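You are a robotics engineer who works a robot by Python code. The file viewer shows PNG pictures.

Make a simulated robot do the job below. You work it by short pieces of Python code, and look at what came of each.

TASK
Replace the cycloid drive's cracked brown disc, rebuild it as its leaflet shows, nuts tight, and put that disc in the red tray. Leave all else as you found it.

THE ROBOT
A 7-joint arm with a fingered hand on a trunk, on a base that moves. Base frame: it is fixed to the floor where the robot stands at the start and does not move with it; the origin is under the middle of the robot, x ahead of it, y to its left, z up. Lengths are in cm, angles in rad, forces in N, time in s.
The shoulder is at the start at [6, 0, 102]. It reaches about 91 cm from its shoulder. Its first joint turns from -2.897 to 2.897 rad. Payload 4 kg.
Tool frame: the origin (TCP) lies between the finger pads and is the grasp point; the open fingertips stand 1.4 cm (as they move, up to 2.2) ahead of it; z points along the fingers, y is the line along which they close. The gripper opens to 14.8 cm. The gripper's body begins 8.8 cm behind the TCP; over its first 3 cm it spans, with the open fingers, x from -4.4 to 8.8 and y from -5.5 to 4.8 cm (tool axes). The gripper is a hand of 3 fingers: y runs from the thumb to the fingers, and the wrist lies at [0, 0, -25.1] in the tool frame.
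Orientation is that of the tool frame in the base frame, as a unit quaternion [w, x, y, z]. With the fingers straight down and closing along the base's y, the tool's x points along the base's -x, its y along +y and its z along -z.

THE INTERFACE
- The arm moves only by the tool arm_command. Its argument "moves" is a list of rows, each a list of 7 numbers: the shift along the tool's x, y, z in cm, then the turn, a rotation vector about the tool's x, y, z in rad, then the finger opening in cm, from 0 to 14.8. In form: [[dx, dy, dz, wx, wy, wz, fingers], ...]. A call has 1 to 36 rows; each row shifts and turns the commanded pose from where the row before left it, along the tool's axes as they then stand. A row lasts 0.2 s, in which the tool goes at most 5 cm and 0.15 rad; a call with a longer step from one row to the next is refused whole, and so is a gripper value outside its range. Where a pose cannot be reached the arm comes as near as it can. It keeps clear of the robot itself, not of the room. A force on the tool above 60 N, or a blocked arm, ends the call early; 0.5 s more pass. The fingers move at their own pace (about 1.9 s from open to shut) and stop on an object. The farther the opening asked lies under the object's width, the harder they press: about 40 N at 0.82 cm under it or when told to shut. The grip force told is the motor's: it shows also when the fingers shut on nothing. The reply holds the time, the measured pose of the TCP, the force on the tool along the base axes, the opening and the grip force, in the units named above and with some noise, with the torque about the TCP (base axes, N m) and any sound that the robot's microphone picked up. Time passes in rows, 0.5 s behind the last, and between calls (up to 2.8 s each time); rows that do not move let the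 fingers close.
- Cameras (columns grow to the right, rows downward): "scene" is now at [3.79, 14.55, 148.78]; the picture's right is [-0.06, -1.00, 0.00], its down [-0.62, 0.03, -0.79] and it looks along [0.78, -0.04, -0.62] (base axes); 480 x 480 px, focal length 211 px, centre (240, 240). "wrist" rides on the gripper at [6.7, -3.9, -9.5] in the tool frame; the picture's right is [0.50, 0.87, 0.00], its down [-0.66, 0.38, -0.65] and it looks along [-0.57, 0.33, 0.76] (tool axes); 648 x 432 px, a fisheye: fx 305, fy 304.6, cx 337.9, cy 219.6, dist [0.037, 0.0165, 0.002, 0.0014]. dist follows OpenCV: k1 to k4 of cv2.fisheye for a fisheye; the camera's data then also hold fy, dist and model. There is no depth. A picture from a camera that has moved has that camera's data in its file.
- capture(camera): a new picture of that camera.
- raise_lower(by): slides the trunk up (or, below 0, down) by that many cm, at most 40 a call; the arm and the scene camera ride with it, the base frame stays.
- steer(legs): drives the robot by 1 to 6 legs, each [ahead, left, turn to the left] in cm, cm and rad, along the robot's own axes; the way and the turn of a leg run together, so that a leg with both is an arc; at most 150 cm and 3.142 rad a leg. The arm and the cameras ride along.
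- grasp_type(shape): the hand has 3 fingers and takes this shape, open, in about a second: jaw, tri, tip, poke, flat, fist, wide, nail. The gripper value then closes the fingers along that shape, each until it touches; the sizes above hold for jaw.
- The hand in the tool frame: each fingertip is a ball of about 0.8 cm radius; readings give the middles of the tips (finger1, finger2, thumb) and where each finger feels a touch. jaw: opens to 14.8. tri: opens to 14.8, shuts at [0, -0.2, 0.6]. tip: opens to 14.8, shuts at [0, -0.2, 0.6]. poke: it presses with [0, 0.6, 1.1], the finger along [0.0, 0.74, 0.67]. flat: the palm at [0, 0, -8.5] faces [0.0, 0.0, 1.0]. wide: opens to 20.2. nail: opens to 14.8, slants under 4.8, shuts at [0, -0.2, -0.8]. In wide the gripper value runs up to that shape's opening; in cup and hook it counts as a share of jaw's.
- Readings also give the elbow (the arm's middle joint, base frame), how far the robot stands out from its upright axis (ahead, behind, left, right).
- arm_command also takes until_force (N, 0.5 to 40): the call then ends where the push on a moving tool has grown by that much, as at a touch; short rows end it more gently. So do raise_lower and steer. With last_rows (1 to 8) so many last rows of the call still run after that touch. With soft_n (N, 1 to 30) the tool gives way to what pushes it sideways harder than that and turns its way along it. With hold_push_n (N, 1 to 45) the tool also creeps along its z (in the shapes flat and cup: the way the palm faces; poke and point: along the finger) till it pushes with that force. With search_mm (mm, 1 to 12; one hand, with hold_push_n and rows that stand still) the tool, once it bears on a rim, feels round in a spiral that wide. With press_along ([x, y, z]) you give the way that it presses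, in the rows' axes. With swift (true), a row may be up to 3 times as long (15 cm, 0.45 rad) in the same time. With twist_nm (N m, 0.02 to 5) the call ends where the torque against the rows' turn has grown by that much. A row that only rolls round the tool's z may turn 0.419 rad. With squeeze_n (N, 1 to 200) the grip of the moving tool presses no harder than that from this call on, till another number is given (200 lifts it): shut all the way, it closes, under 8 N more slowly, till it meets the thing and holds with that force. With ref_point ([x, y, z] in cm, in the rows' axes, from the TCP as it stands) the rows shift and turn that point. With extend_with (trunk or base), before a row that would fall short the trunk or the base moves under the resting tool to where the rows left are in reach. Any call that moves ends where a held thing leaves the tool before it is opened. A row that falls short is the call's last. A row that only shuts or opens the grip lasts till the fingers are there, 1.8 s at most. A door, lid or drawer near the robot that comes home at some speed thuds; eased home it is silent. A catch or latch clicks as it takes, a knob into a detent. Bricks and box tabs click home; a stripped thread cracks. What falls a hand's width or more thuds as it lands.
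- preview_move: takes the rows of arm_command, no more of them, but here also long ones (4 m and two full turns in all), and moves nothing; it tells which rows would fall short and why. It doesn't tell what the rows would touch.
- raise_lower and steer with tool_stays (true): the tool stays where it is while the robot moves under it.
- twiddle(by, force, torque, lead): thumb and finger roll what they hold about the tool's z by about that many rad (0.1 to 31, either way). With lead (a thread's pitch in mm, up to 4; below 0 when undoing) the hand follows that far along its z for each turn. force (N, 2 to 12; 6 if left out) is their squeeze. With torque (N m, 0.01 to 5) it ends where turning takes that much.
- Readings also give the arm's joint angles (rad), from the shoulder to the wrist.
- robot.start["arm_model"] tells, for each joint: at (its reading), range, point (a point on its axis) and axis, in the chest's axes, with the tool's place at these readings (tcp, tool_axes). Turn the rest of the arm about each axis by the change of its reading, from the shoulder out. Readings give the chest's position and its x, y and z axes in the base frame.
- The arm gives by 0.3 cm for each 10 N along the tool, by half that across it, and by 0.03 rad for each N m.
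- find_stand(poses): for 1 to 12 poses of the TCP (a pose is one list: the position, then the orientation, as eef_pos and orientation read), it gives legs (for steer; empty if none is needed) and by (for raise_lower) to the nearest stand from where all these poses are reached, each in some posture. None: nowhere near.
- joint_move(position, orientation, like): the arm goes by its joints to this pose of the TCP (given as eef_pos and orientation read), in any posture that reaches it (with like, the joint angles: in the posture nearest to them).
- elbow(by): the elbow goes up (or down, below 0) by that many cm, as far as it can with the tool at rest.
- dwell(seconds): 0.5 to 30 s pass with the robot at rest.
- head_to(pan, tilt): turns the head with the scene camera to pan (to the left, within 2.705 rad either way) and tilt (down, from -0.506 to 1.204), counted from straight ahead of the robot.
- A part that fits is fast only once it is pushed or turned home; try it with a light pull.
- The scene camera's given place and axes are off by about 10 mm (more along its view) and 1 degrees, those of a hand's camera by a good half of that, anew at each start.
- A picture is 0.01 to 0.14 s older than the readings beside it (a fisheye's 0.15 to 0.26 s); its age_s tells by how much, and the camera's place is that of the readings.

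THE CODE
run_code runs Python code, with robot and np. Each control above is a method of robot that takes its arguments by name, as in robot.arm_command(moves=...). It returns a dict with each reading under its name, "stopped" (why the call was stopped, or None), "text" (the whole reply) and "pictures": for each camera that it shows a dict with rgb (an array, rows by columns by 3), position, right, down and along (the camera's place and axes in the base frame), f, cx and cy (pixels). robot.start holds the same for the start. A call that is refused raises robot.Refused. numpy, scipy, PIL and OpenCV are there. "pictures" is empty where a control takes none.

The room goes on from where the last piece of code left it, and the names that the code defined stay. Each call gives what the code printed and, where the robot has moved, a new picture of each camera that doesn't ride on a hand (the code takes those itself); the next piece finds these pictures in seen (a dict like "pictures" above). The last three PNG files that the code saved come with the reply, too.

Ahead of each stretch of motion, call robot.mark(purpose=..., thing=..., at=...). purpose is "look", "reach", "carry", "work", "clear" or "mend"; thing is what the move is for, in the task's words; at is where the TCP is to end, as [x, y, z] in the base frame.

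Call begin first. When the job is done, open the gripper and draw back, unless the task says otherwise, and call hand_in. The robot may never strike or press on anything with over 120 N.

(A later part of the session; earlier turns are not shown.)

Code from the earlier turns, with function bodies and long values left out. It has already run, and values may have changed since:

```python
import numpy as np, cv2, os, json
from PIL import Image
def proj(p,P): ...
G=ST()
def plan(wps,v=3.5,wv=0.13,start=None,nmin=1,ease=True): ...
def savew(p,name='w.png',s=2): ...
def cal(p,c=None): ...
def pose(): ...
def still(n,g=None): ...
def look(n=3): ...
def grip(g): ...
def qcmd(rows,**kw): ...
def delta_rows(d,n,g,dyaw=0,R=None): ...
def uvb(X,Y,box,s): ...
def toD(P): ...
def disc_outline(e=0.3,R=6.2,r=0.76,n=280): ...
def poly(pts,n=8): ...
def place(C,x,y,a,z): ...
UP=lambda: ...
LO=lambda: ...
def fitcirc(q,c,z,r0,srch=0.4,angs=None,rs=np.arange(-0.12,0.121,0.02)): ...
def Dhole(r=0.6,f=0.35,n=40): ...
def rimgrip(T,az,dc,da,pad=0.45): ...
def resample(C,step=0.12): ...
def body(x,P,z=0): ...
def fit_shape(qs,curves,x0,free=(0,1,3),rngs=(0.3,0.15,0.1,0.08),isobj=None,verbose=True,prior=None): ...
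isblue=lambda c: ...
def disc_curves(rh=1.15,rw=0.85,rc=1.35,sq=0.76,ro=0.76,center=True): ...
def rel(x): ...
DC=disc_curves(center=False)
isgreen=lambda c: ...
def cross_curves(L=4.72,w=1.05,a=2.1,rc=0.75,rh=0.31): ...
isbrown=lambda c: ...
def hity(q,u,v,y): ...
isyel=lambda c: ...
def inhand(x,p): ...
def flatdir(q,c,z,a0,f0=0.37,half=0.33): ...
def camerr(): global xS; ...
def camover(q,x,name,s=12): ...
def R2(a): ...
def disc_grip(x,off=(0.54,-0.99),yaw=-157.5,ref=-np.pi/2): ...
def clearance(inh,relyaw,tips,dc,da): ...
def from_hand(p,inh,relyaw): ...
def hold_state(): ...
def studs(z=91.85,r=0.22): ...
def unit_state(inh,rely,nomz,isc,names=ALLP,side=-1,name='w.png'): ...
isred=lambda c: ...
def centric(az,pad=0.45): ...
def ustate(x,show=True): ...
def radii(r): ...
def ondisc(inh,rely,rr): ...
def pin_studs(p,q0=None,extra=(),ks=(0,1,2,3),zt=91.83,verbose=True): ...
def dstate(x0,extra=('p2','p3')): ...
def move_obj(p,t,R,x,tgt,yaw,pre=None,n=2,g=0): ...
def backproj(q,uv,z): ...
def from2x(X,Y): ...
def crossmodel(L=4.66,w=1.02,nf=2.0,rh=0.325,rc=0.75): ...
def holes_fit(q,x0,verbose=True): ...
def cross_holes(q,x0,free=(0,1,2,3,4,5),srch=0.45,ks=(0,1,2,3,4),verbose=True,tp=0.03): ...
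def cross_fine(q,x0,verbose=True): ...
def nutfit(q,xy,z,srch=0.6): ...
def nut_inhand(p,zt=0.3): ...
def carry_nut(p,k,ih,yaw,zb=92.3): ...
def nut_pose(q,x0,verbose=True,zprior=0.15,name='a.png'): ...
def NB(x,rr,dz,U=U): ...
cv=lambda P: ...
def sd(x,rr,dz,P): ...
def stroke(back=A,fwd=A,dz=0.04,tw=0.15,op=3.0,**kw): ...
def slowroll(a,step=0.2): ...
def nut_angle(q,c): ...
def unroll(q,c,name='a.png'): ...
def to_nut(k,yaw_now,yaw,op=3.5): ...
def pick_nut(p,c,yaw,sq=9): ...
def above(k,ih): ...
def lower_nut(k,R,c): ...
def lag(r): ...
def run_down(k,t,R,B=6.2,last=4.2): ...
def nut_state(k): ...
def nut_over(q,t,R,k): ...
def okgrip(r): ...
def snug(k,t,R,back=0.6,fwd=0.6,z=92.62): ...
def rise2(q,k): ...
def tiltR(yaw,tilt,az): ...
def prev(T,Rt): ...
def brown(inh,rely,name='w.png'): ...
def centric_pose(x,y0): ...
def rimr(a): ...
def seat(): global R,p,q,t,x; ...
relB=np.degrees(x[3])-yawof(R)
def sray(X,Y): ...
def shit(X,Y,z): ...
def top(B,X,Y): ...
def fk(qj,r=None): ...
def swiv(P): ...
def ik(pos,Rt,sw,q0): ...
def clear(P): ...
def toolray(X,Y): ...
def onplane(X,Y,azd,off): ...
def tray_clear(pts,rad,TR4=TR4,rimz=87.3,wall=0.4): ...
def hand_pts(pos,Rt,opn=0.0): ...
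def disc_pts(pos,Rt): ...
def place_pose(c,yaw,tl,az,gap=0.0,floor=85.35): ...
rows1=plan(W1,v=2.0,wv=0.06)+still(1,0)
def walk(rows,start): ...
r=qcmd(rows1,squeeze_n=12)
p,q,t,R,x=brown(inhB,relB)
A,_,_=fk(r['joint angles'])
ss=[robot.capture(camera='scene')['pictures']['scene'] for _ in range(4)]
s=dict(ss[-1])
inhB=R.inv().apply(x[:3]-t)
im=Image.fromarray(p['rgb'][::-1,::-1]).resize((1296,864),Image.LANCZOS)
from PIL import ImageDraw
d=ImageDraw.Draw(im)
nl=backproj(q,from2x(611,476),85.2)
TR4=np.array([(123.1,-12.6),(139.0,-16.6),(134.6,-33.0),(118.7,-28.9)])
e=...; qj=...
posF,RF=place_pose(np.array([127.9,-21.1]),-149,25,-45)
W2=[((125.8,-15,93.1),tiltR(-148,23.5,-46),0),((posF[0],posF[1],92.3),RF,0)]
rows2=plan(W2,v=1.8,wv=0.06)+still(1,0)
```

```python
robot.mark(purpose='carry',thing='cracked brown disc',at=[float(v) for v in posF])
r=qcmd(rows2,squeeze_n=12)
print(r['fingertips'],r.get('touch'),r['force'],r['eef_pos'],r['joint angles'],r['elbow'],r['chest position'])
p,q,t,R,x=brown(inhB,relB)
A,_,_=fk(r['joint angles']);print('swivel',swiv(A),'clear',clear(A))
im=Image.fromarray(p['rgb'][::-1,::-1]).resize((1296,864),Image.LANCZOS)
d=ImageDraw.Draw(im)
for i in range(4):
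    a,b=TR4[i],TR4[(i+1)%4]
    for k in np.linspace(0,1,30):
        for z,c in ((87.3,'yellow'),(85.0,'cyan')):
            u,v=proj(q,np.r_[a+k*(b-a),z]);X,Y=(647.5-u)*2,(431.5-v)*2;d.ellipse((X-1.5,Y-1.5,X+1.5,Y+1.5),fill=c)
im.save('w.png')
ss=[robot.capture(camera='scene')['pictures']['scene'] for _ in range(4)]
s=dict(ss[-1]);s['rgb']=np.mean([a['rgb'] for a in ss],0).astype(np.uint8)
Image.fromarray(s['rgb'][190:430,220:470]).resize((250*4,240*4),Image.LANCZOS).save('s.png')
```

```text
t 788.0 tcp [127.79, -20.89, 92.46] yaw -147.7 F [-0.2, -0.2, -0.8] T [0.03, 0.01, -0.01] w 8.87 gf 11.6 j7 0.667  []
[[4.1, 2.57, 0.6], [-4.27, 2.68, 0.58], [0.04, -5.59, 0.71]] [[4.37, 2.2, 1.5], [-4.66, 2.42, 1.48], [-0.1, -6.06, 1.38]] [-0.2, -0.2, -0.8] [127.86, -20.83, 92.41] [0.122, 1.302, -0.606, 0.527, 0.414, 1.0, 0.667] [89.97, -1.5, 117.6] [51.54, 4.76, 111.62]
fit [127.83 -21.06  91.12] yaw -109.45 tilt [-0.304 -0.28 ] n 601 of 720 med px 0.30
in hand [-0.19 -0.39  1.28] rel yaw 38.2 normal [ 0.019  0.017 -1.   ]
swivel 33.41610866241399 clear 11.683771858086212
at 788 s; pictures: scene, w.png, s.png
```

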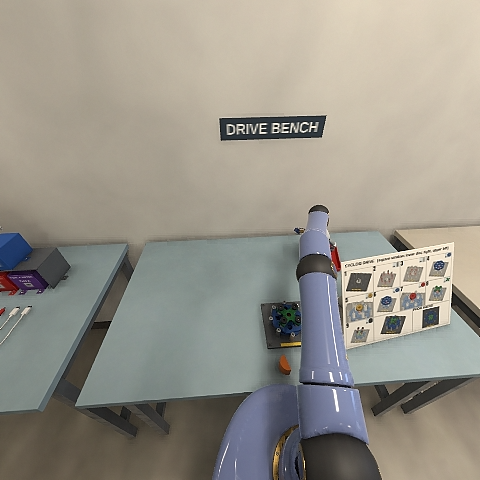

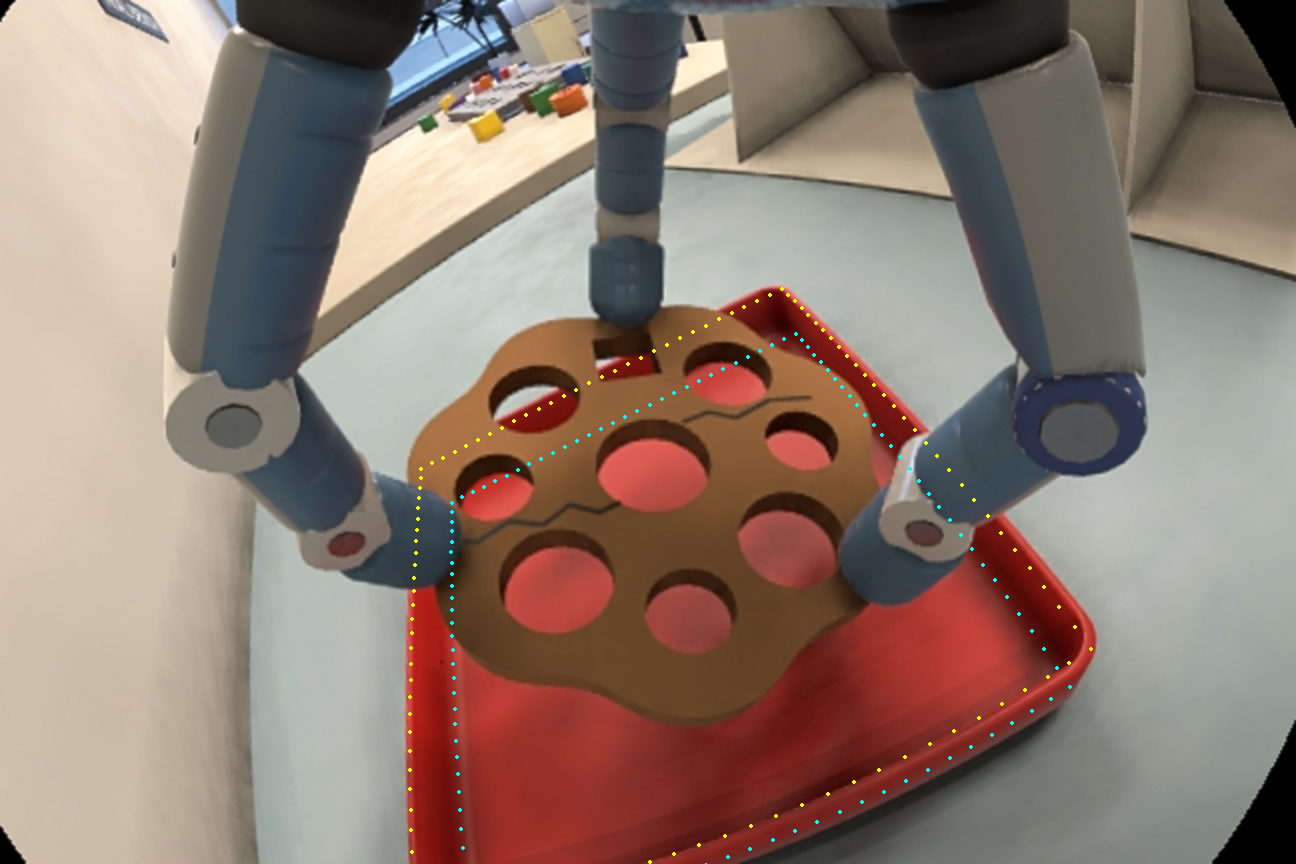

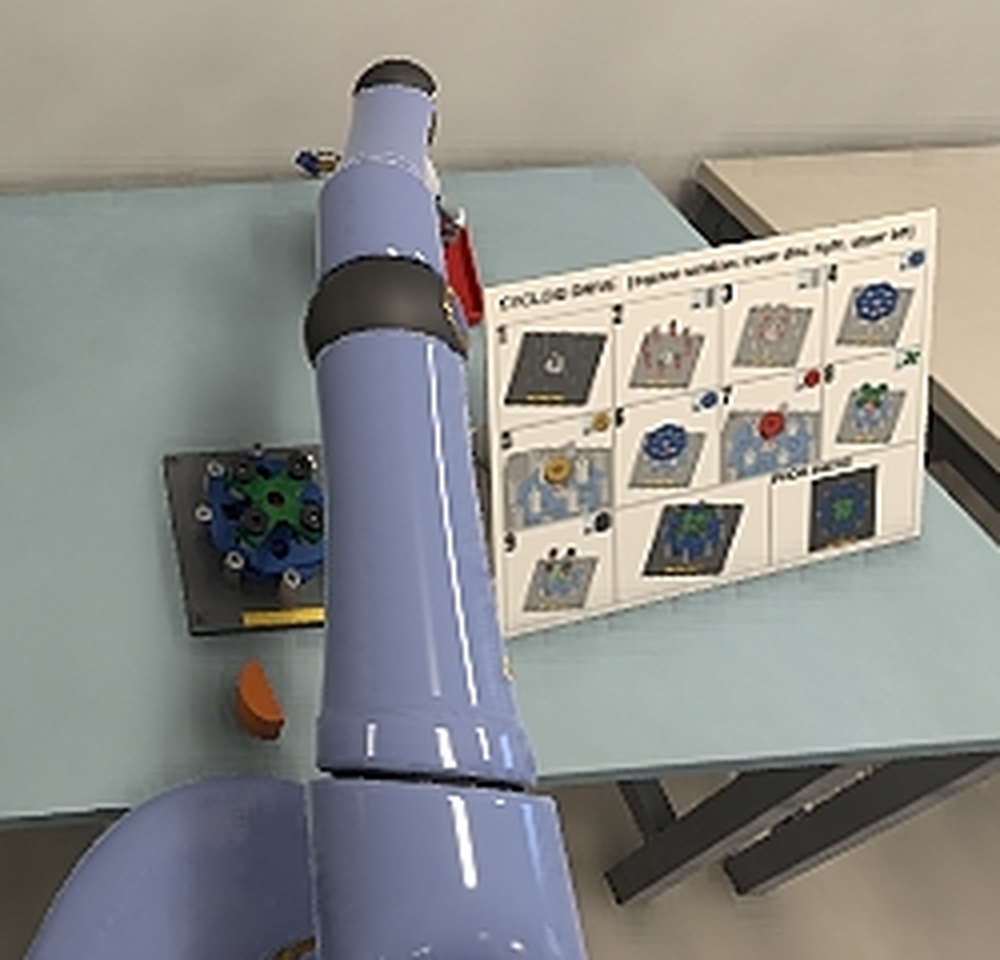

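```python
rows=delta_rows([0.05,-0.05,-2.0],4,0)+delta_rows([0,0,-1.35],9,0)
r=qcmd(rows,until_force=1.8,squeeze_n=12)
print(r['fingertips'],r.get('touch'),r['force'],r['eef_pos'],r['joint angles'])
p,q,t,R,x=brown(inhB,relB)
print('low edge',disc_pts(t,R)[:,2].min(),'arm',clear(fk(r['joint angles'])[0]))
```

```text
t 791.0 tcp [128.14, -20.95, 89.62] yaw -147.5 F [-0.1, 0.2, 0.3] T [0.04, 0.05, 0.02] w 8.88 gf 11.9 j7 0.681 stopped in row 13: the force on the tool changed by as much as was asked; the commanded pose now lies on the row's line, as far along as the tool got []
[[4.1, 2.57, 0.6], [-4.27, 2.68, 0.58], [0.04, -5.59, 0.71]] [[4.44, 2.18, 1.51], [-4.68, 2.37, 1.5], [-0.19, -6.2, 1.38]] [-0.1, 0.2, 0.3] [128.08, -20.97, 89.63] [0.134, 1.358, -0.599, 0.494, 0.412, 0.972, 0.681]
fit [128.19 -21.13  88.29] yaw -109.10 tilt [-0.303 -0.286] n 603 of 720 med px 0.24
in hand [-0.19 -0.37  1.27] rel yaw 38.4 normal [ 0.015  0.014 -1.   ]
low edge 85.31724871093037 arm 10.641271416675218
at 791 s; pictures: scene, w.png
```

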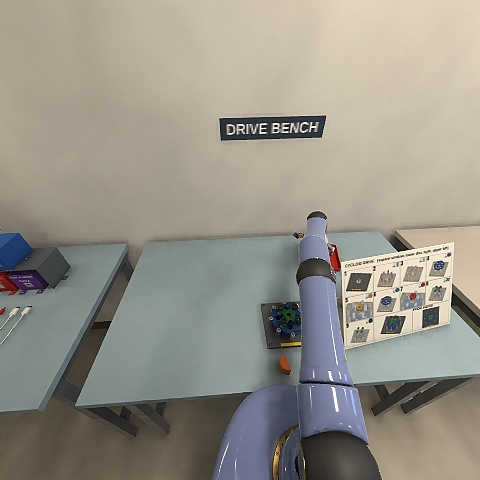

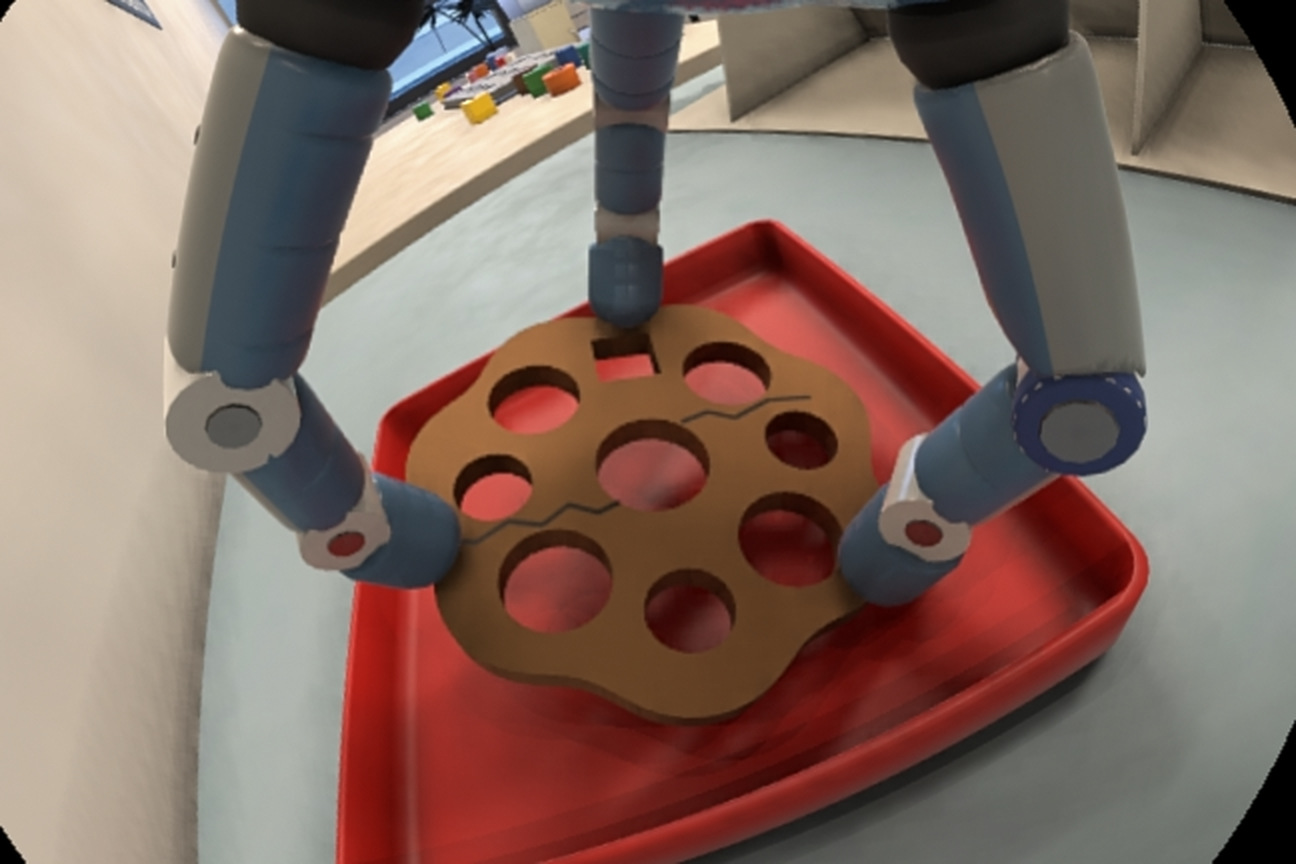

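```python
t,R=pose()
robot.mark(purpose='clear',thing='cracked brown disc',at=[106,16,103])
G.grip=9.9
rows=grip(9.9)+still(2,9.9)+plan([(t+np.array([0,0,2.5]),R,9.9),(t+np.array([-1.0,1.5,5.5]),R,11.0)],v=1.5)+still(1,11.0)
r=qcmd(rows)
print(r['text'])
p=look(5);q=cal(p);savew(p,'w.png')
x=fit_shape(q,DC,np.r_[128.6,-21.6,86.0,np.radians(-109),0,0],free=(0,1,3),isobj=isbrown,rngs=(1.0,0.6,0.3,0.15))
x=fit_shape(q,DC,x,free=(0,1,2,3,4,5),isobj=isbrown,rngs=(0.2,0.1,0.08))
```

```text
t 793.9 tcp [126.7, -19.29, 94.99] yaw -147.6 F [0.2, -0.3, -0.2] T [0.06, 0.01, -0.03] w 10.91 gf 0.1 j7 0.646  []
clock: 793.9
eef_pos: [127.03, -19.47, 94.96]
orientation: [0.188, 0.94, 0.262, 0.107]
force: [0.2, -0.3, -0.2]
torque: [0.06, 0.01, -0.03]
width: 10.91
gripper_force: 0.1
shape: tip
fingertips: [[5.38, 3.16, 0.65], [-5.38, 3.1, 0.61], [-0.04, -6.37, 0.53]]
joint angles: [0.058, 1.183, -0.602, 0.707, 0.394, 0.953, 0.646]
elbow: [89.35, 0.33, 121.85]
joints allow a turn about the tool's z of: [2.443, -4.014]
trunk travel left (down, up): [-55.1, 3.9]
robot x, y, heading: [51.56, 4.58, -0.009]
stands out: [83.1, 34.3, 32.8, 30.4]
chest position: [51.53, 4.76, 111.62]
chest axes: [[1.0, -0.0095, -0.0002], [0.0095, 1.0, 0.0], [0.0002, 0.0, 1.0]]
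head pan, tilt: [-0.056, 0.667]
stops so far: 1, the hardest at 75 N
fit [128.32 -21.63  86.  ] yaw -111.66 tilt [0. 0.] n 673 of 720 med px 0.33
fit [128.32 -21.58  86.1 ] yaw -111.65 tilt [ 0.002 -0.   ] n 655 of 720 med px 0.21
at 794 s; pictures: scene, w.png
```

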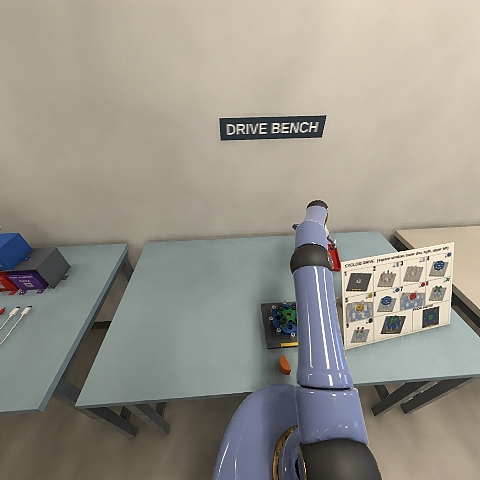

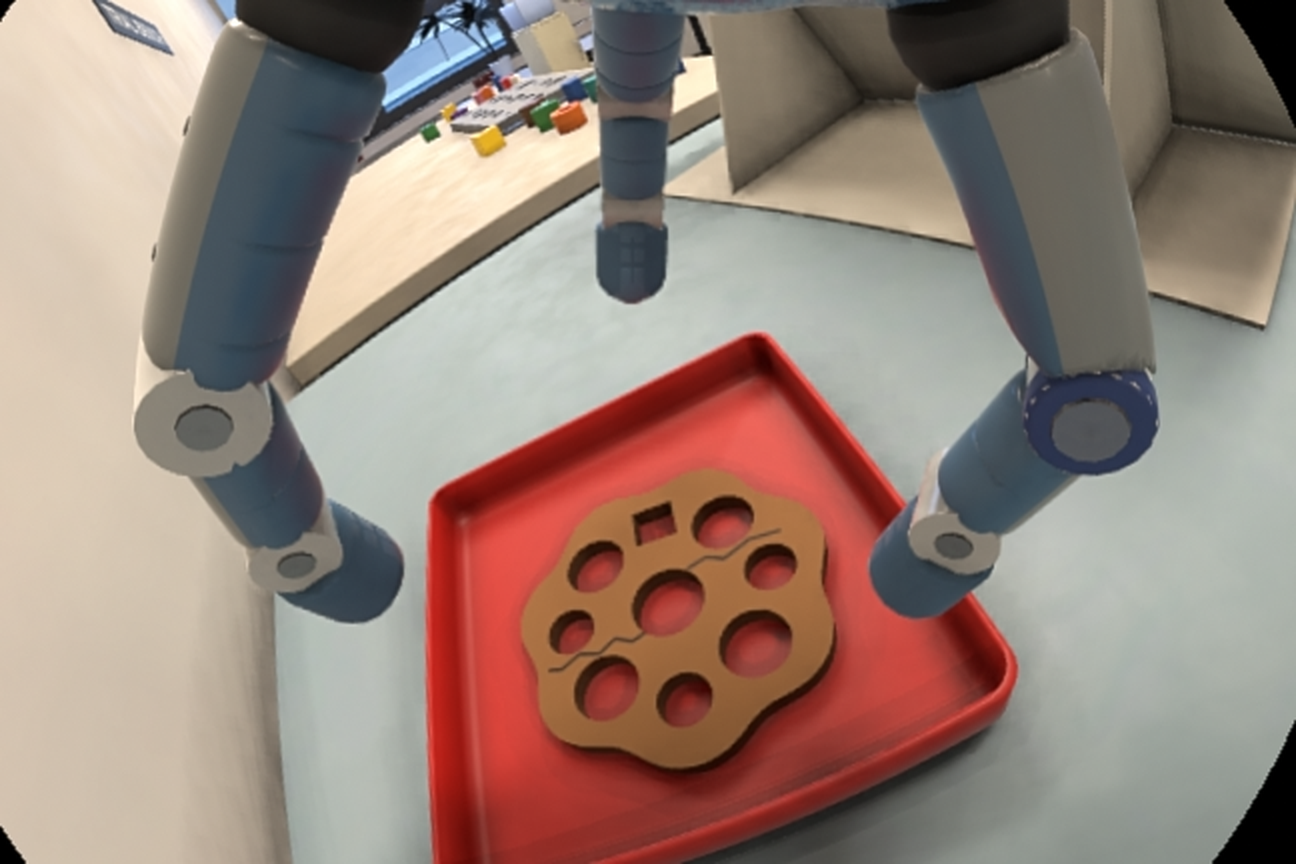

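```python
rows=plan([((123.5,-9,99),tiltR(-148,18,-45),13.0),((114,6,102.5),tiltR(-148,6,-45),14.5),((102,16,104),-148,14.8)],v=3.5,wv=0.1)+still(1,14.8)
qj=np.array(G.r['joint angles']);cl=[]
for P,Rr in walk(rows,pose()):
    qj,e=ik(P,Rr,20,qj);cl.append(round(clear(fk(qj)[0]),1))
print(cl);pv=robot.preview_move(moves=rows)['text'];print(pv)
assert 'every row is in reach' in pv and min(cl)>10
robot.mark(purpose='clear',thing='cracked brown disc',at=[102,16,104])
r=qcmd(rows)
p=look(7);q=cal(p);savew(p,'w.png')
ss=[robot.capture(camera='scene')['pictures']['scene'] for _ in range(6)]
s=dict(ss[-1]);s['rgb']=np.mean([a['rgb'] for a in ss],0).astype(np.uint8)
Image.fromarray(s['rgb'][220:400,230:470]).resize((240*5,180*5),Image.LANCZOS).save('s.png')
```

```text
[np.float64(15.1), np.float64(17.3), np.float64(19.4), np.float64(21.3), np.float64(23.1), np.float64(24.8), np.float64(26.3), np.float64(27.7), np.float64(29.0), np.float64(30.3), np.float64(31.3), np.float64(32.3), np.float64(33.3), np.float64(34.1), np.float64(34.5), np.float64(34.5)]
every row is in reach
fingertips at the last pose, as now bent (base frame): [[108.7, 16.2, 103.4], [99.5, 10.5, 103.4], [99.1, 21.3, 103.4]]
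t 797.4 tcp [102.32, 16.22, 104.07] yaw -148.1 F [0.1, -0.3, 1.1] T [0.0, 0.01, 0.01] w 14.76 gf 0.0 j7 1.04  []
at 797 s; pictures: scene, w.png, s.png
```

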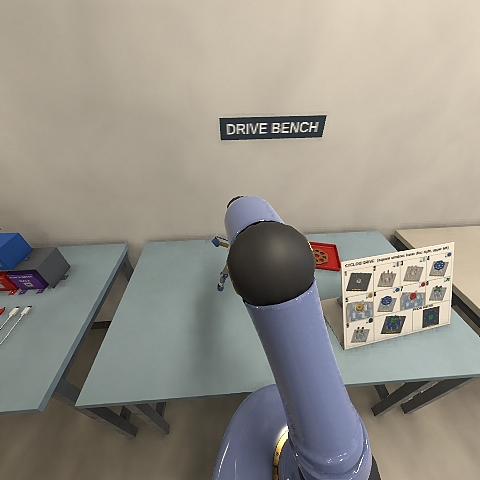

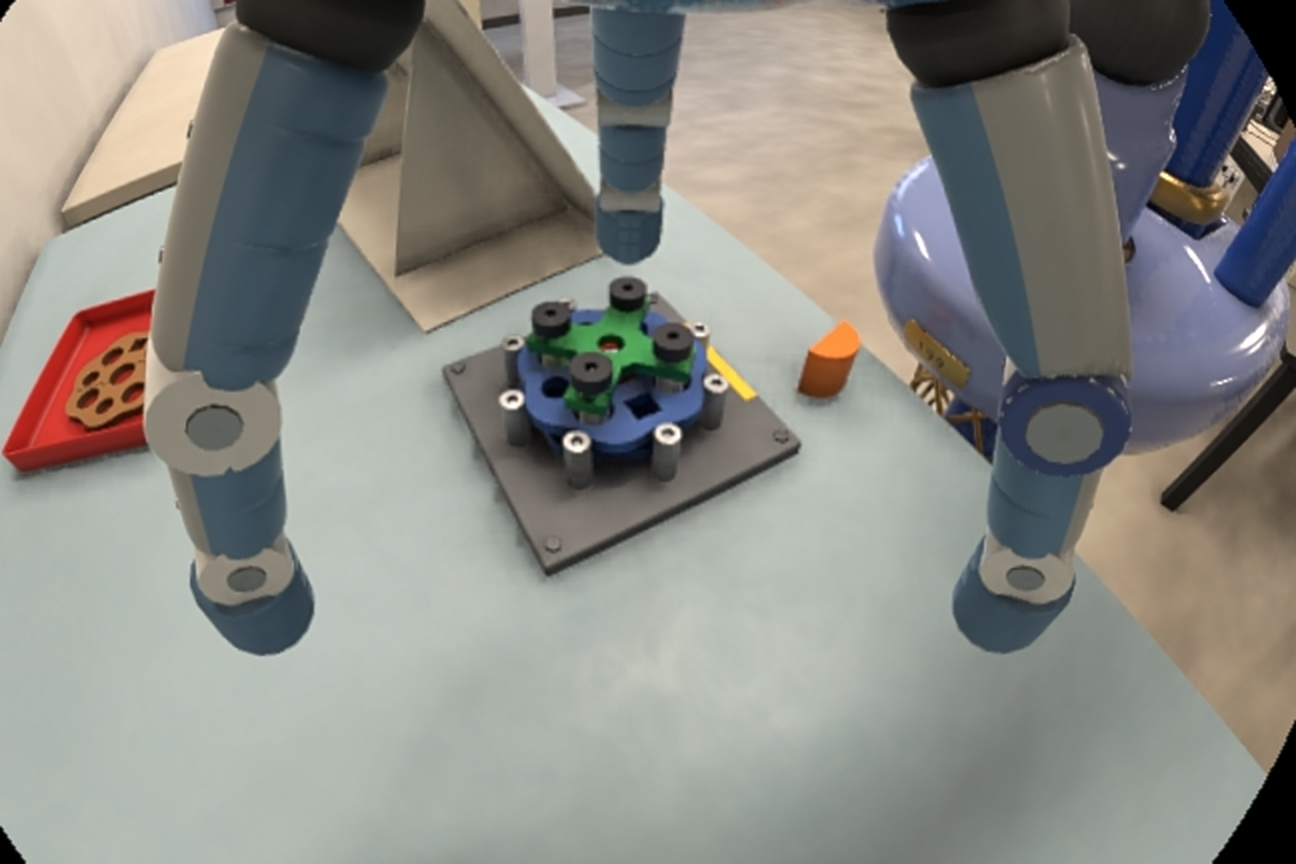

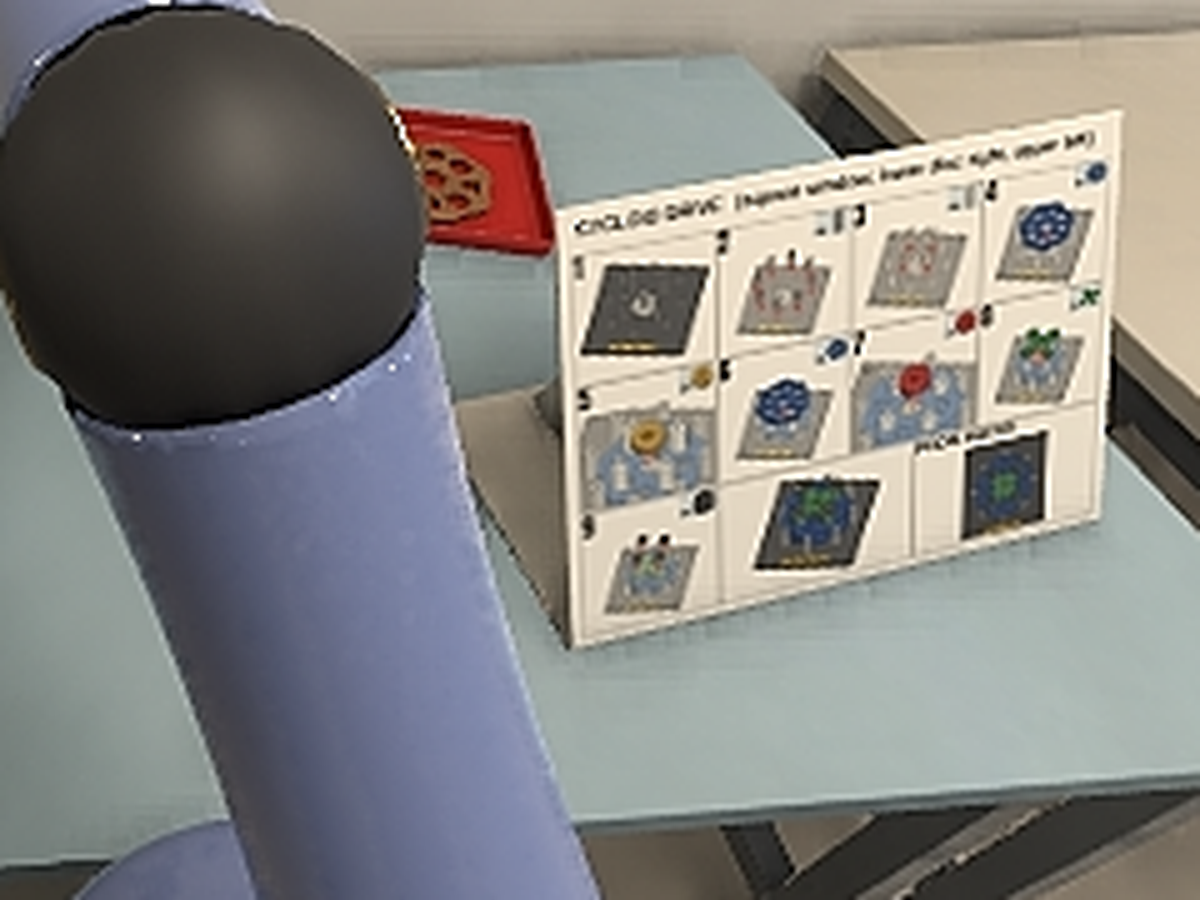

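```python
p=look(12)
Image.fromarray(p['rgb'][::-1,::-1]).crop((235,125,385,260)).resize((1200,1080),Image.LANCZOS).save('z.png')
print(G.r['stops so far'],G.r['width'])
```

```text
1, the hardest at 75 N 14.76
at 797 s; pictures: z.png
```

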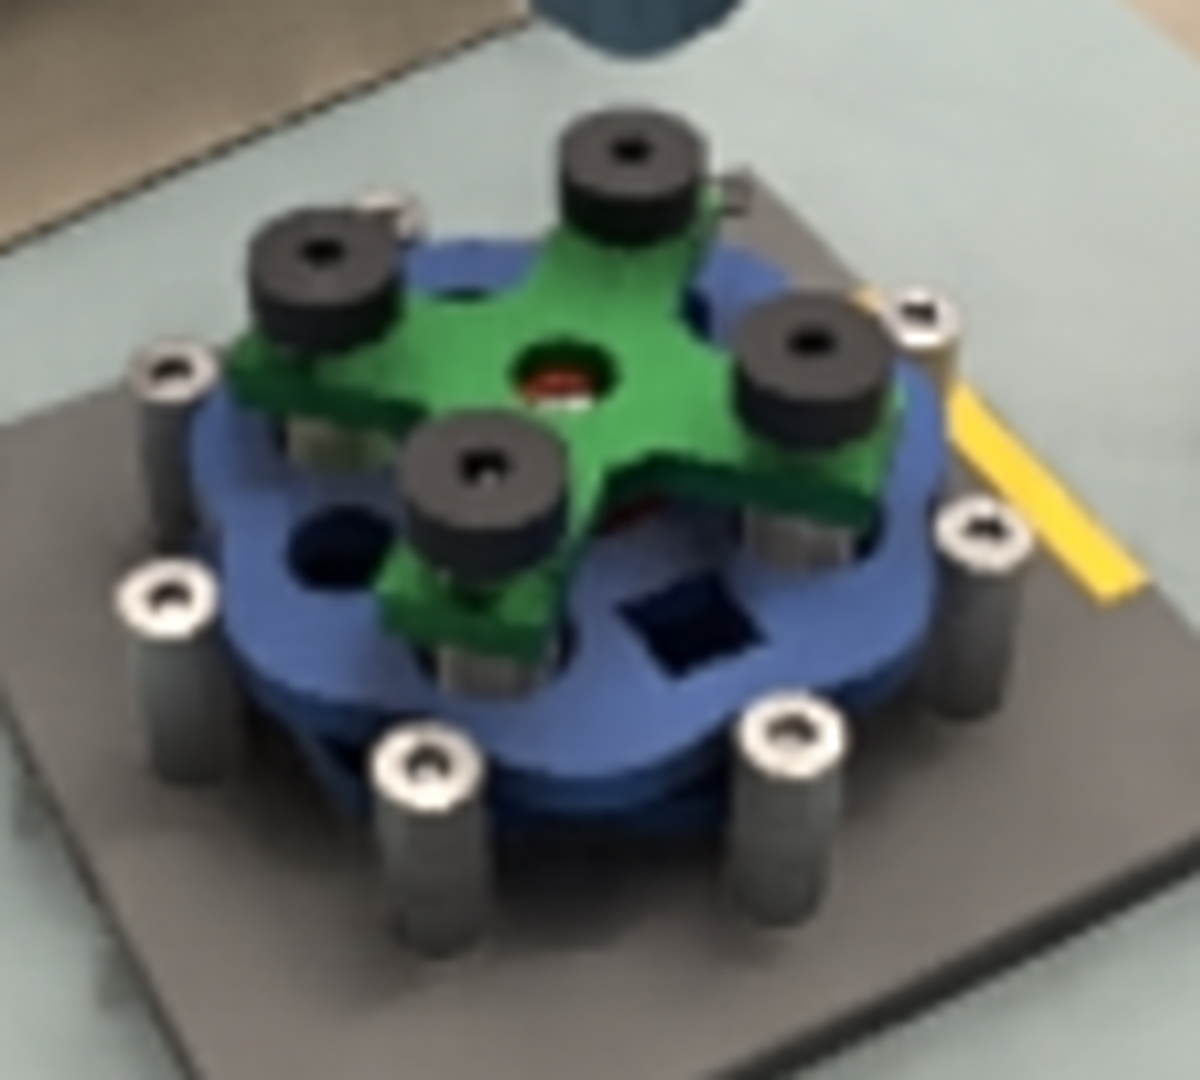

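Request:
hand_in()

```text
Handed in.
```

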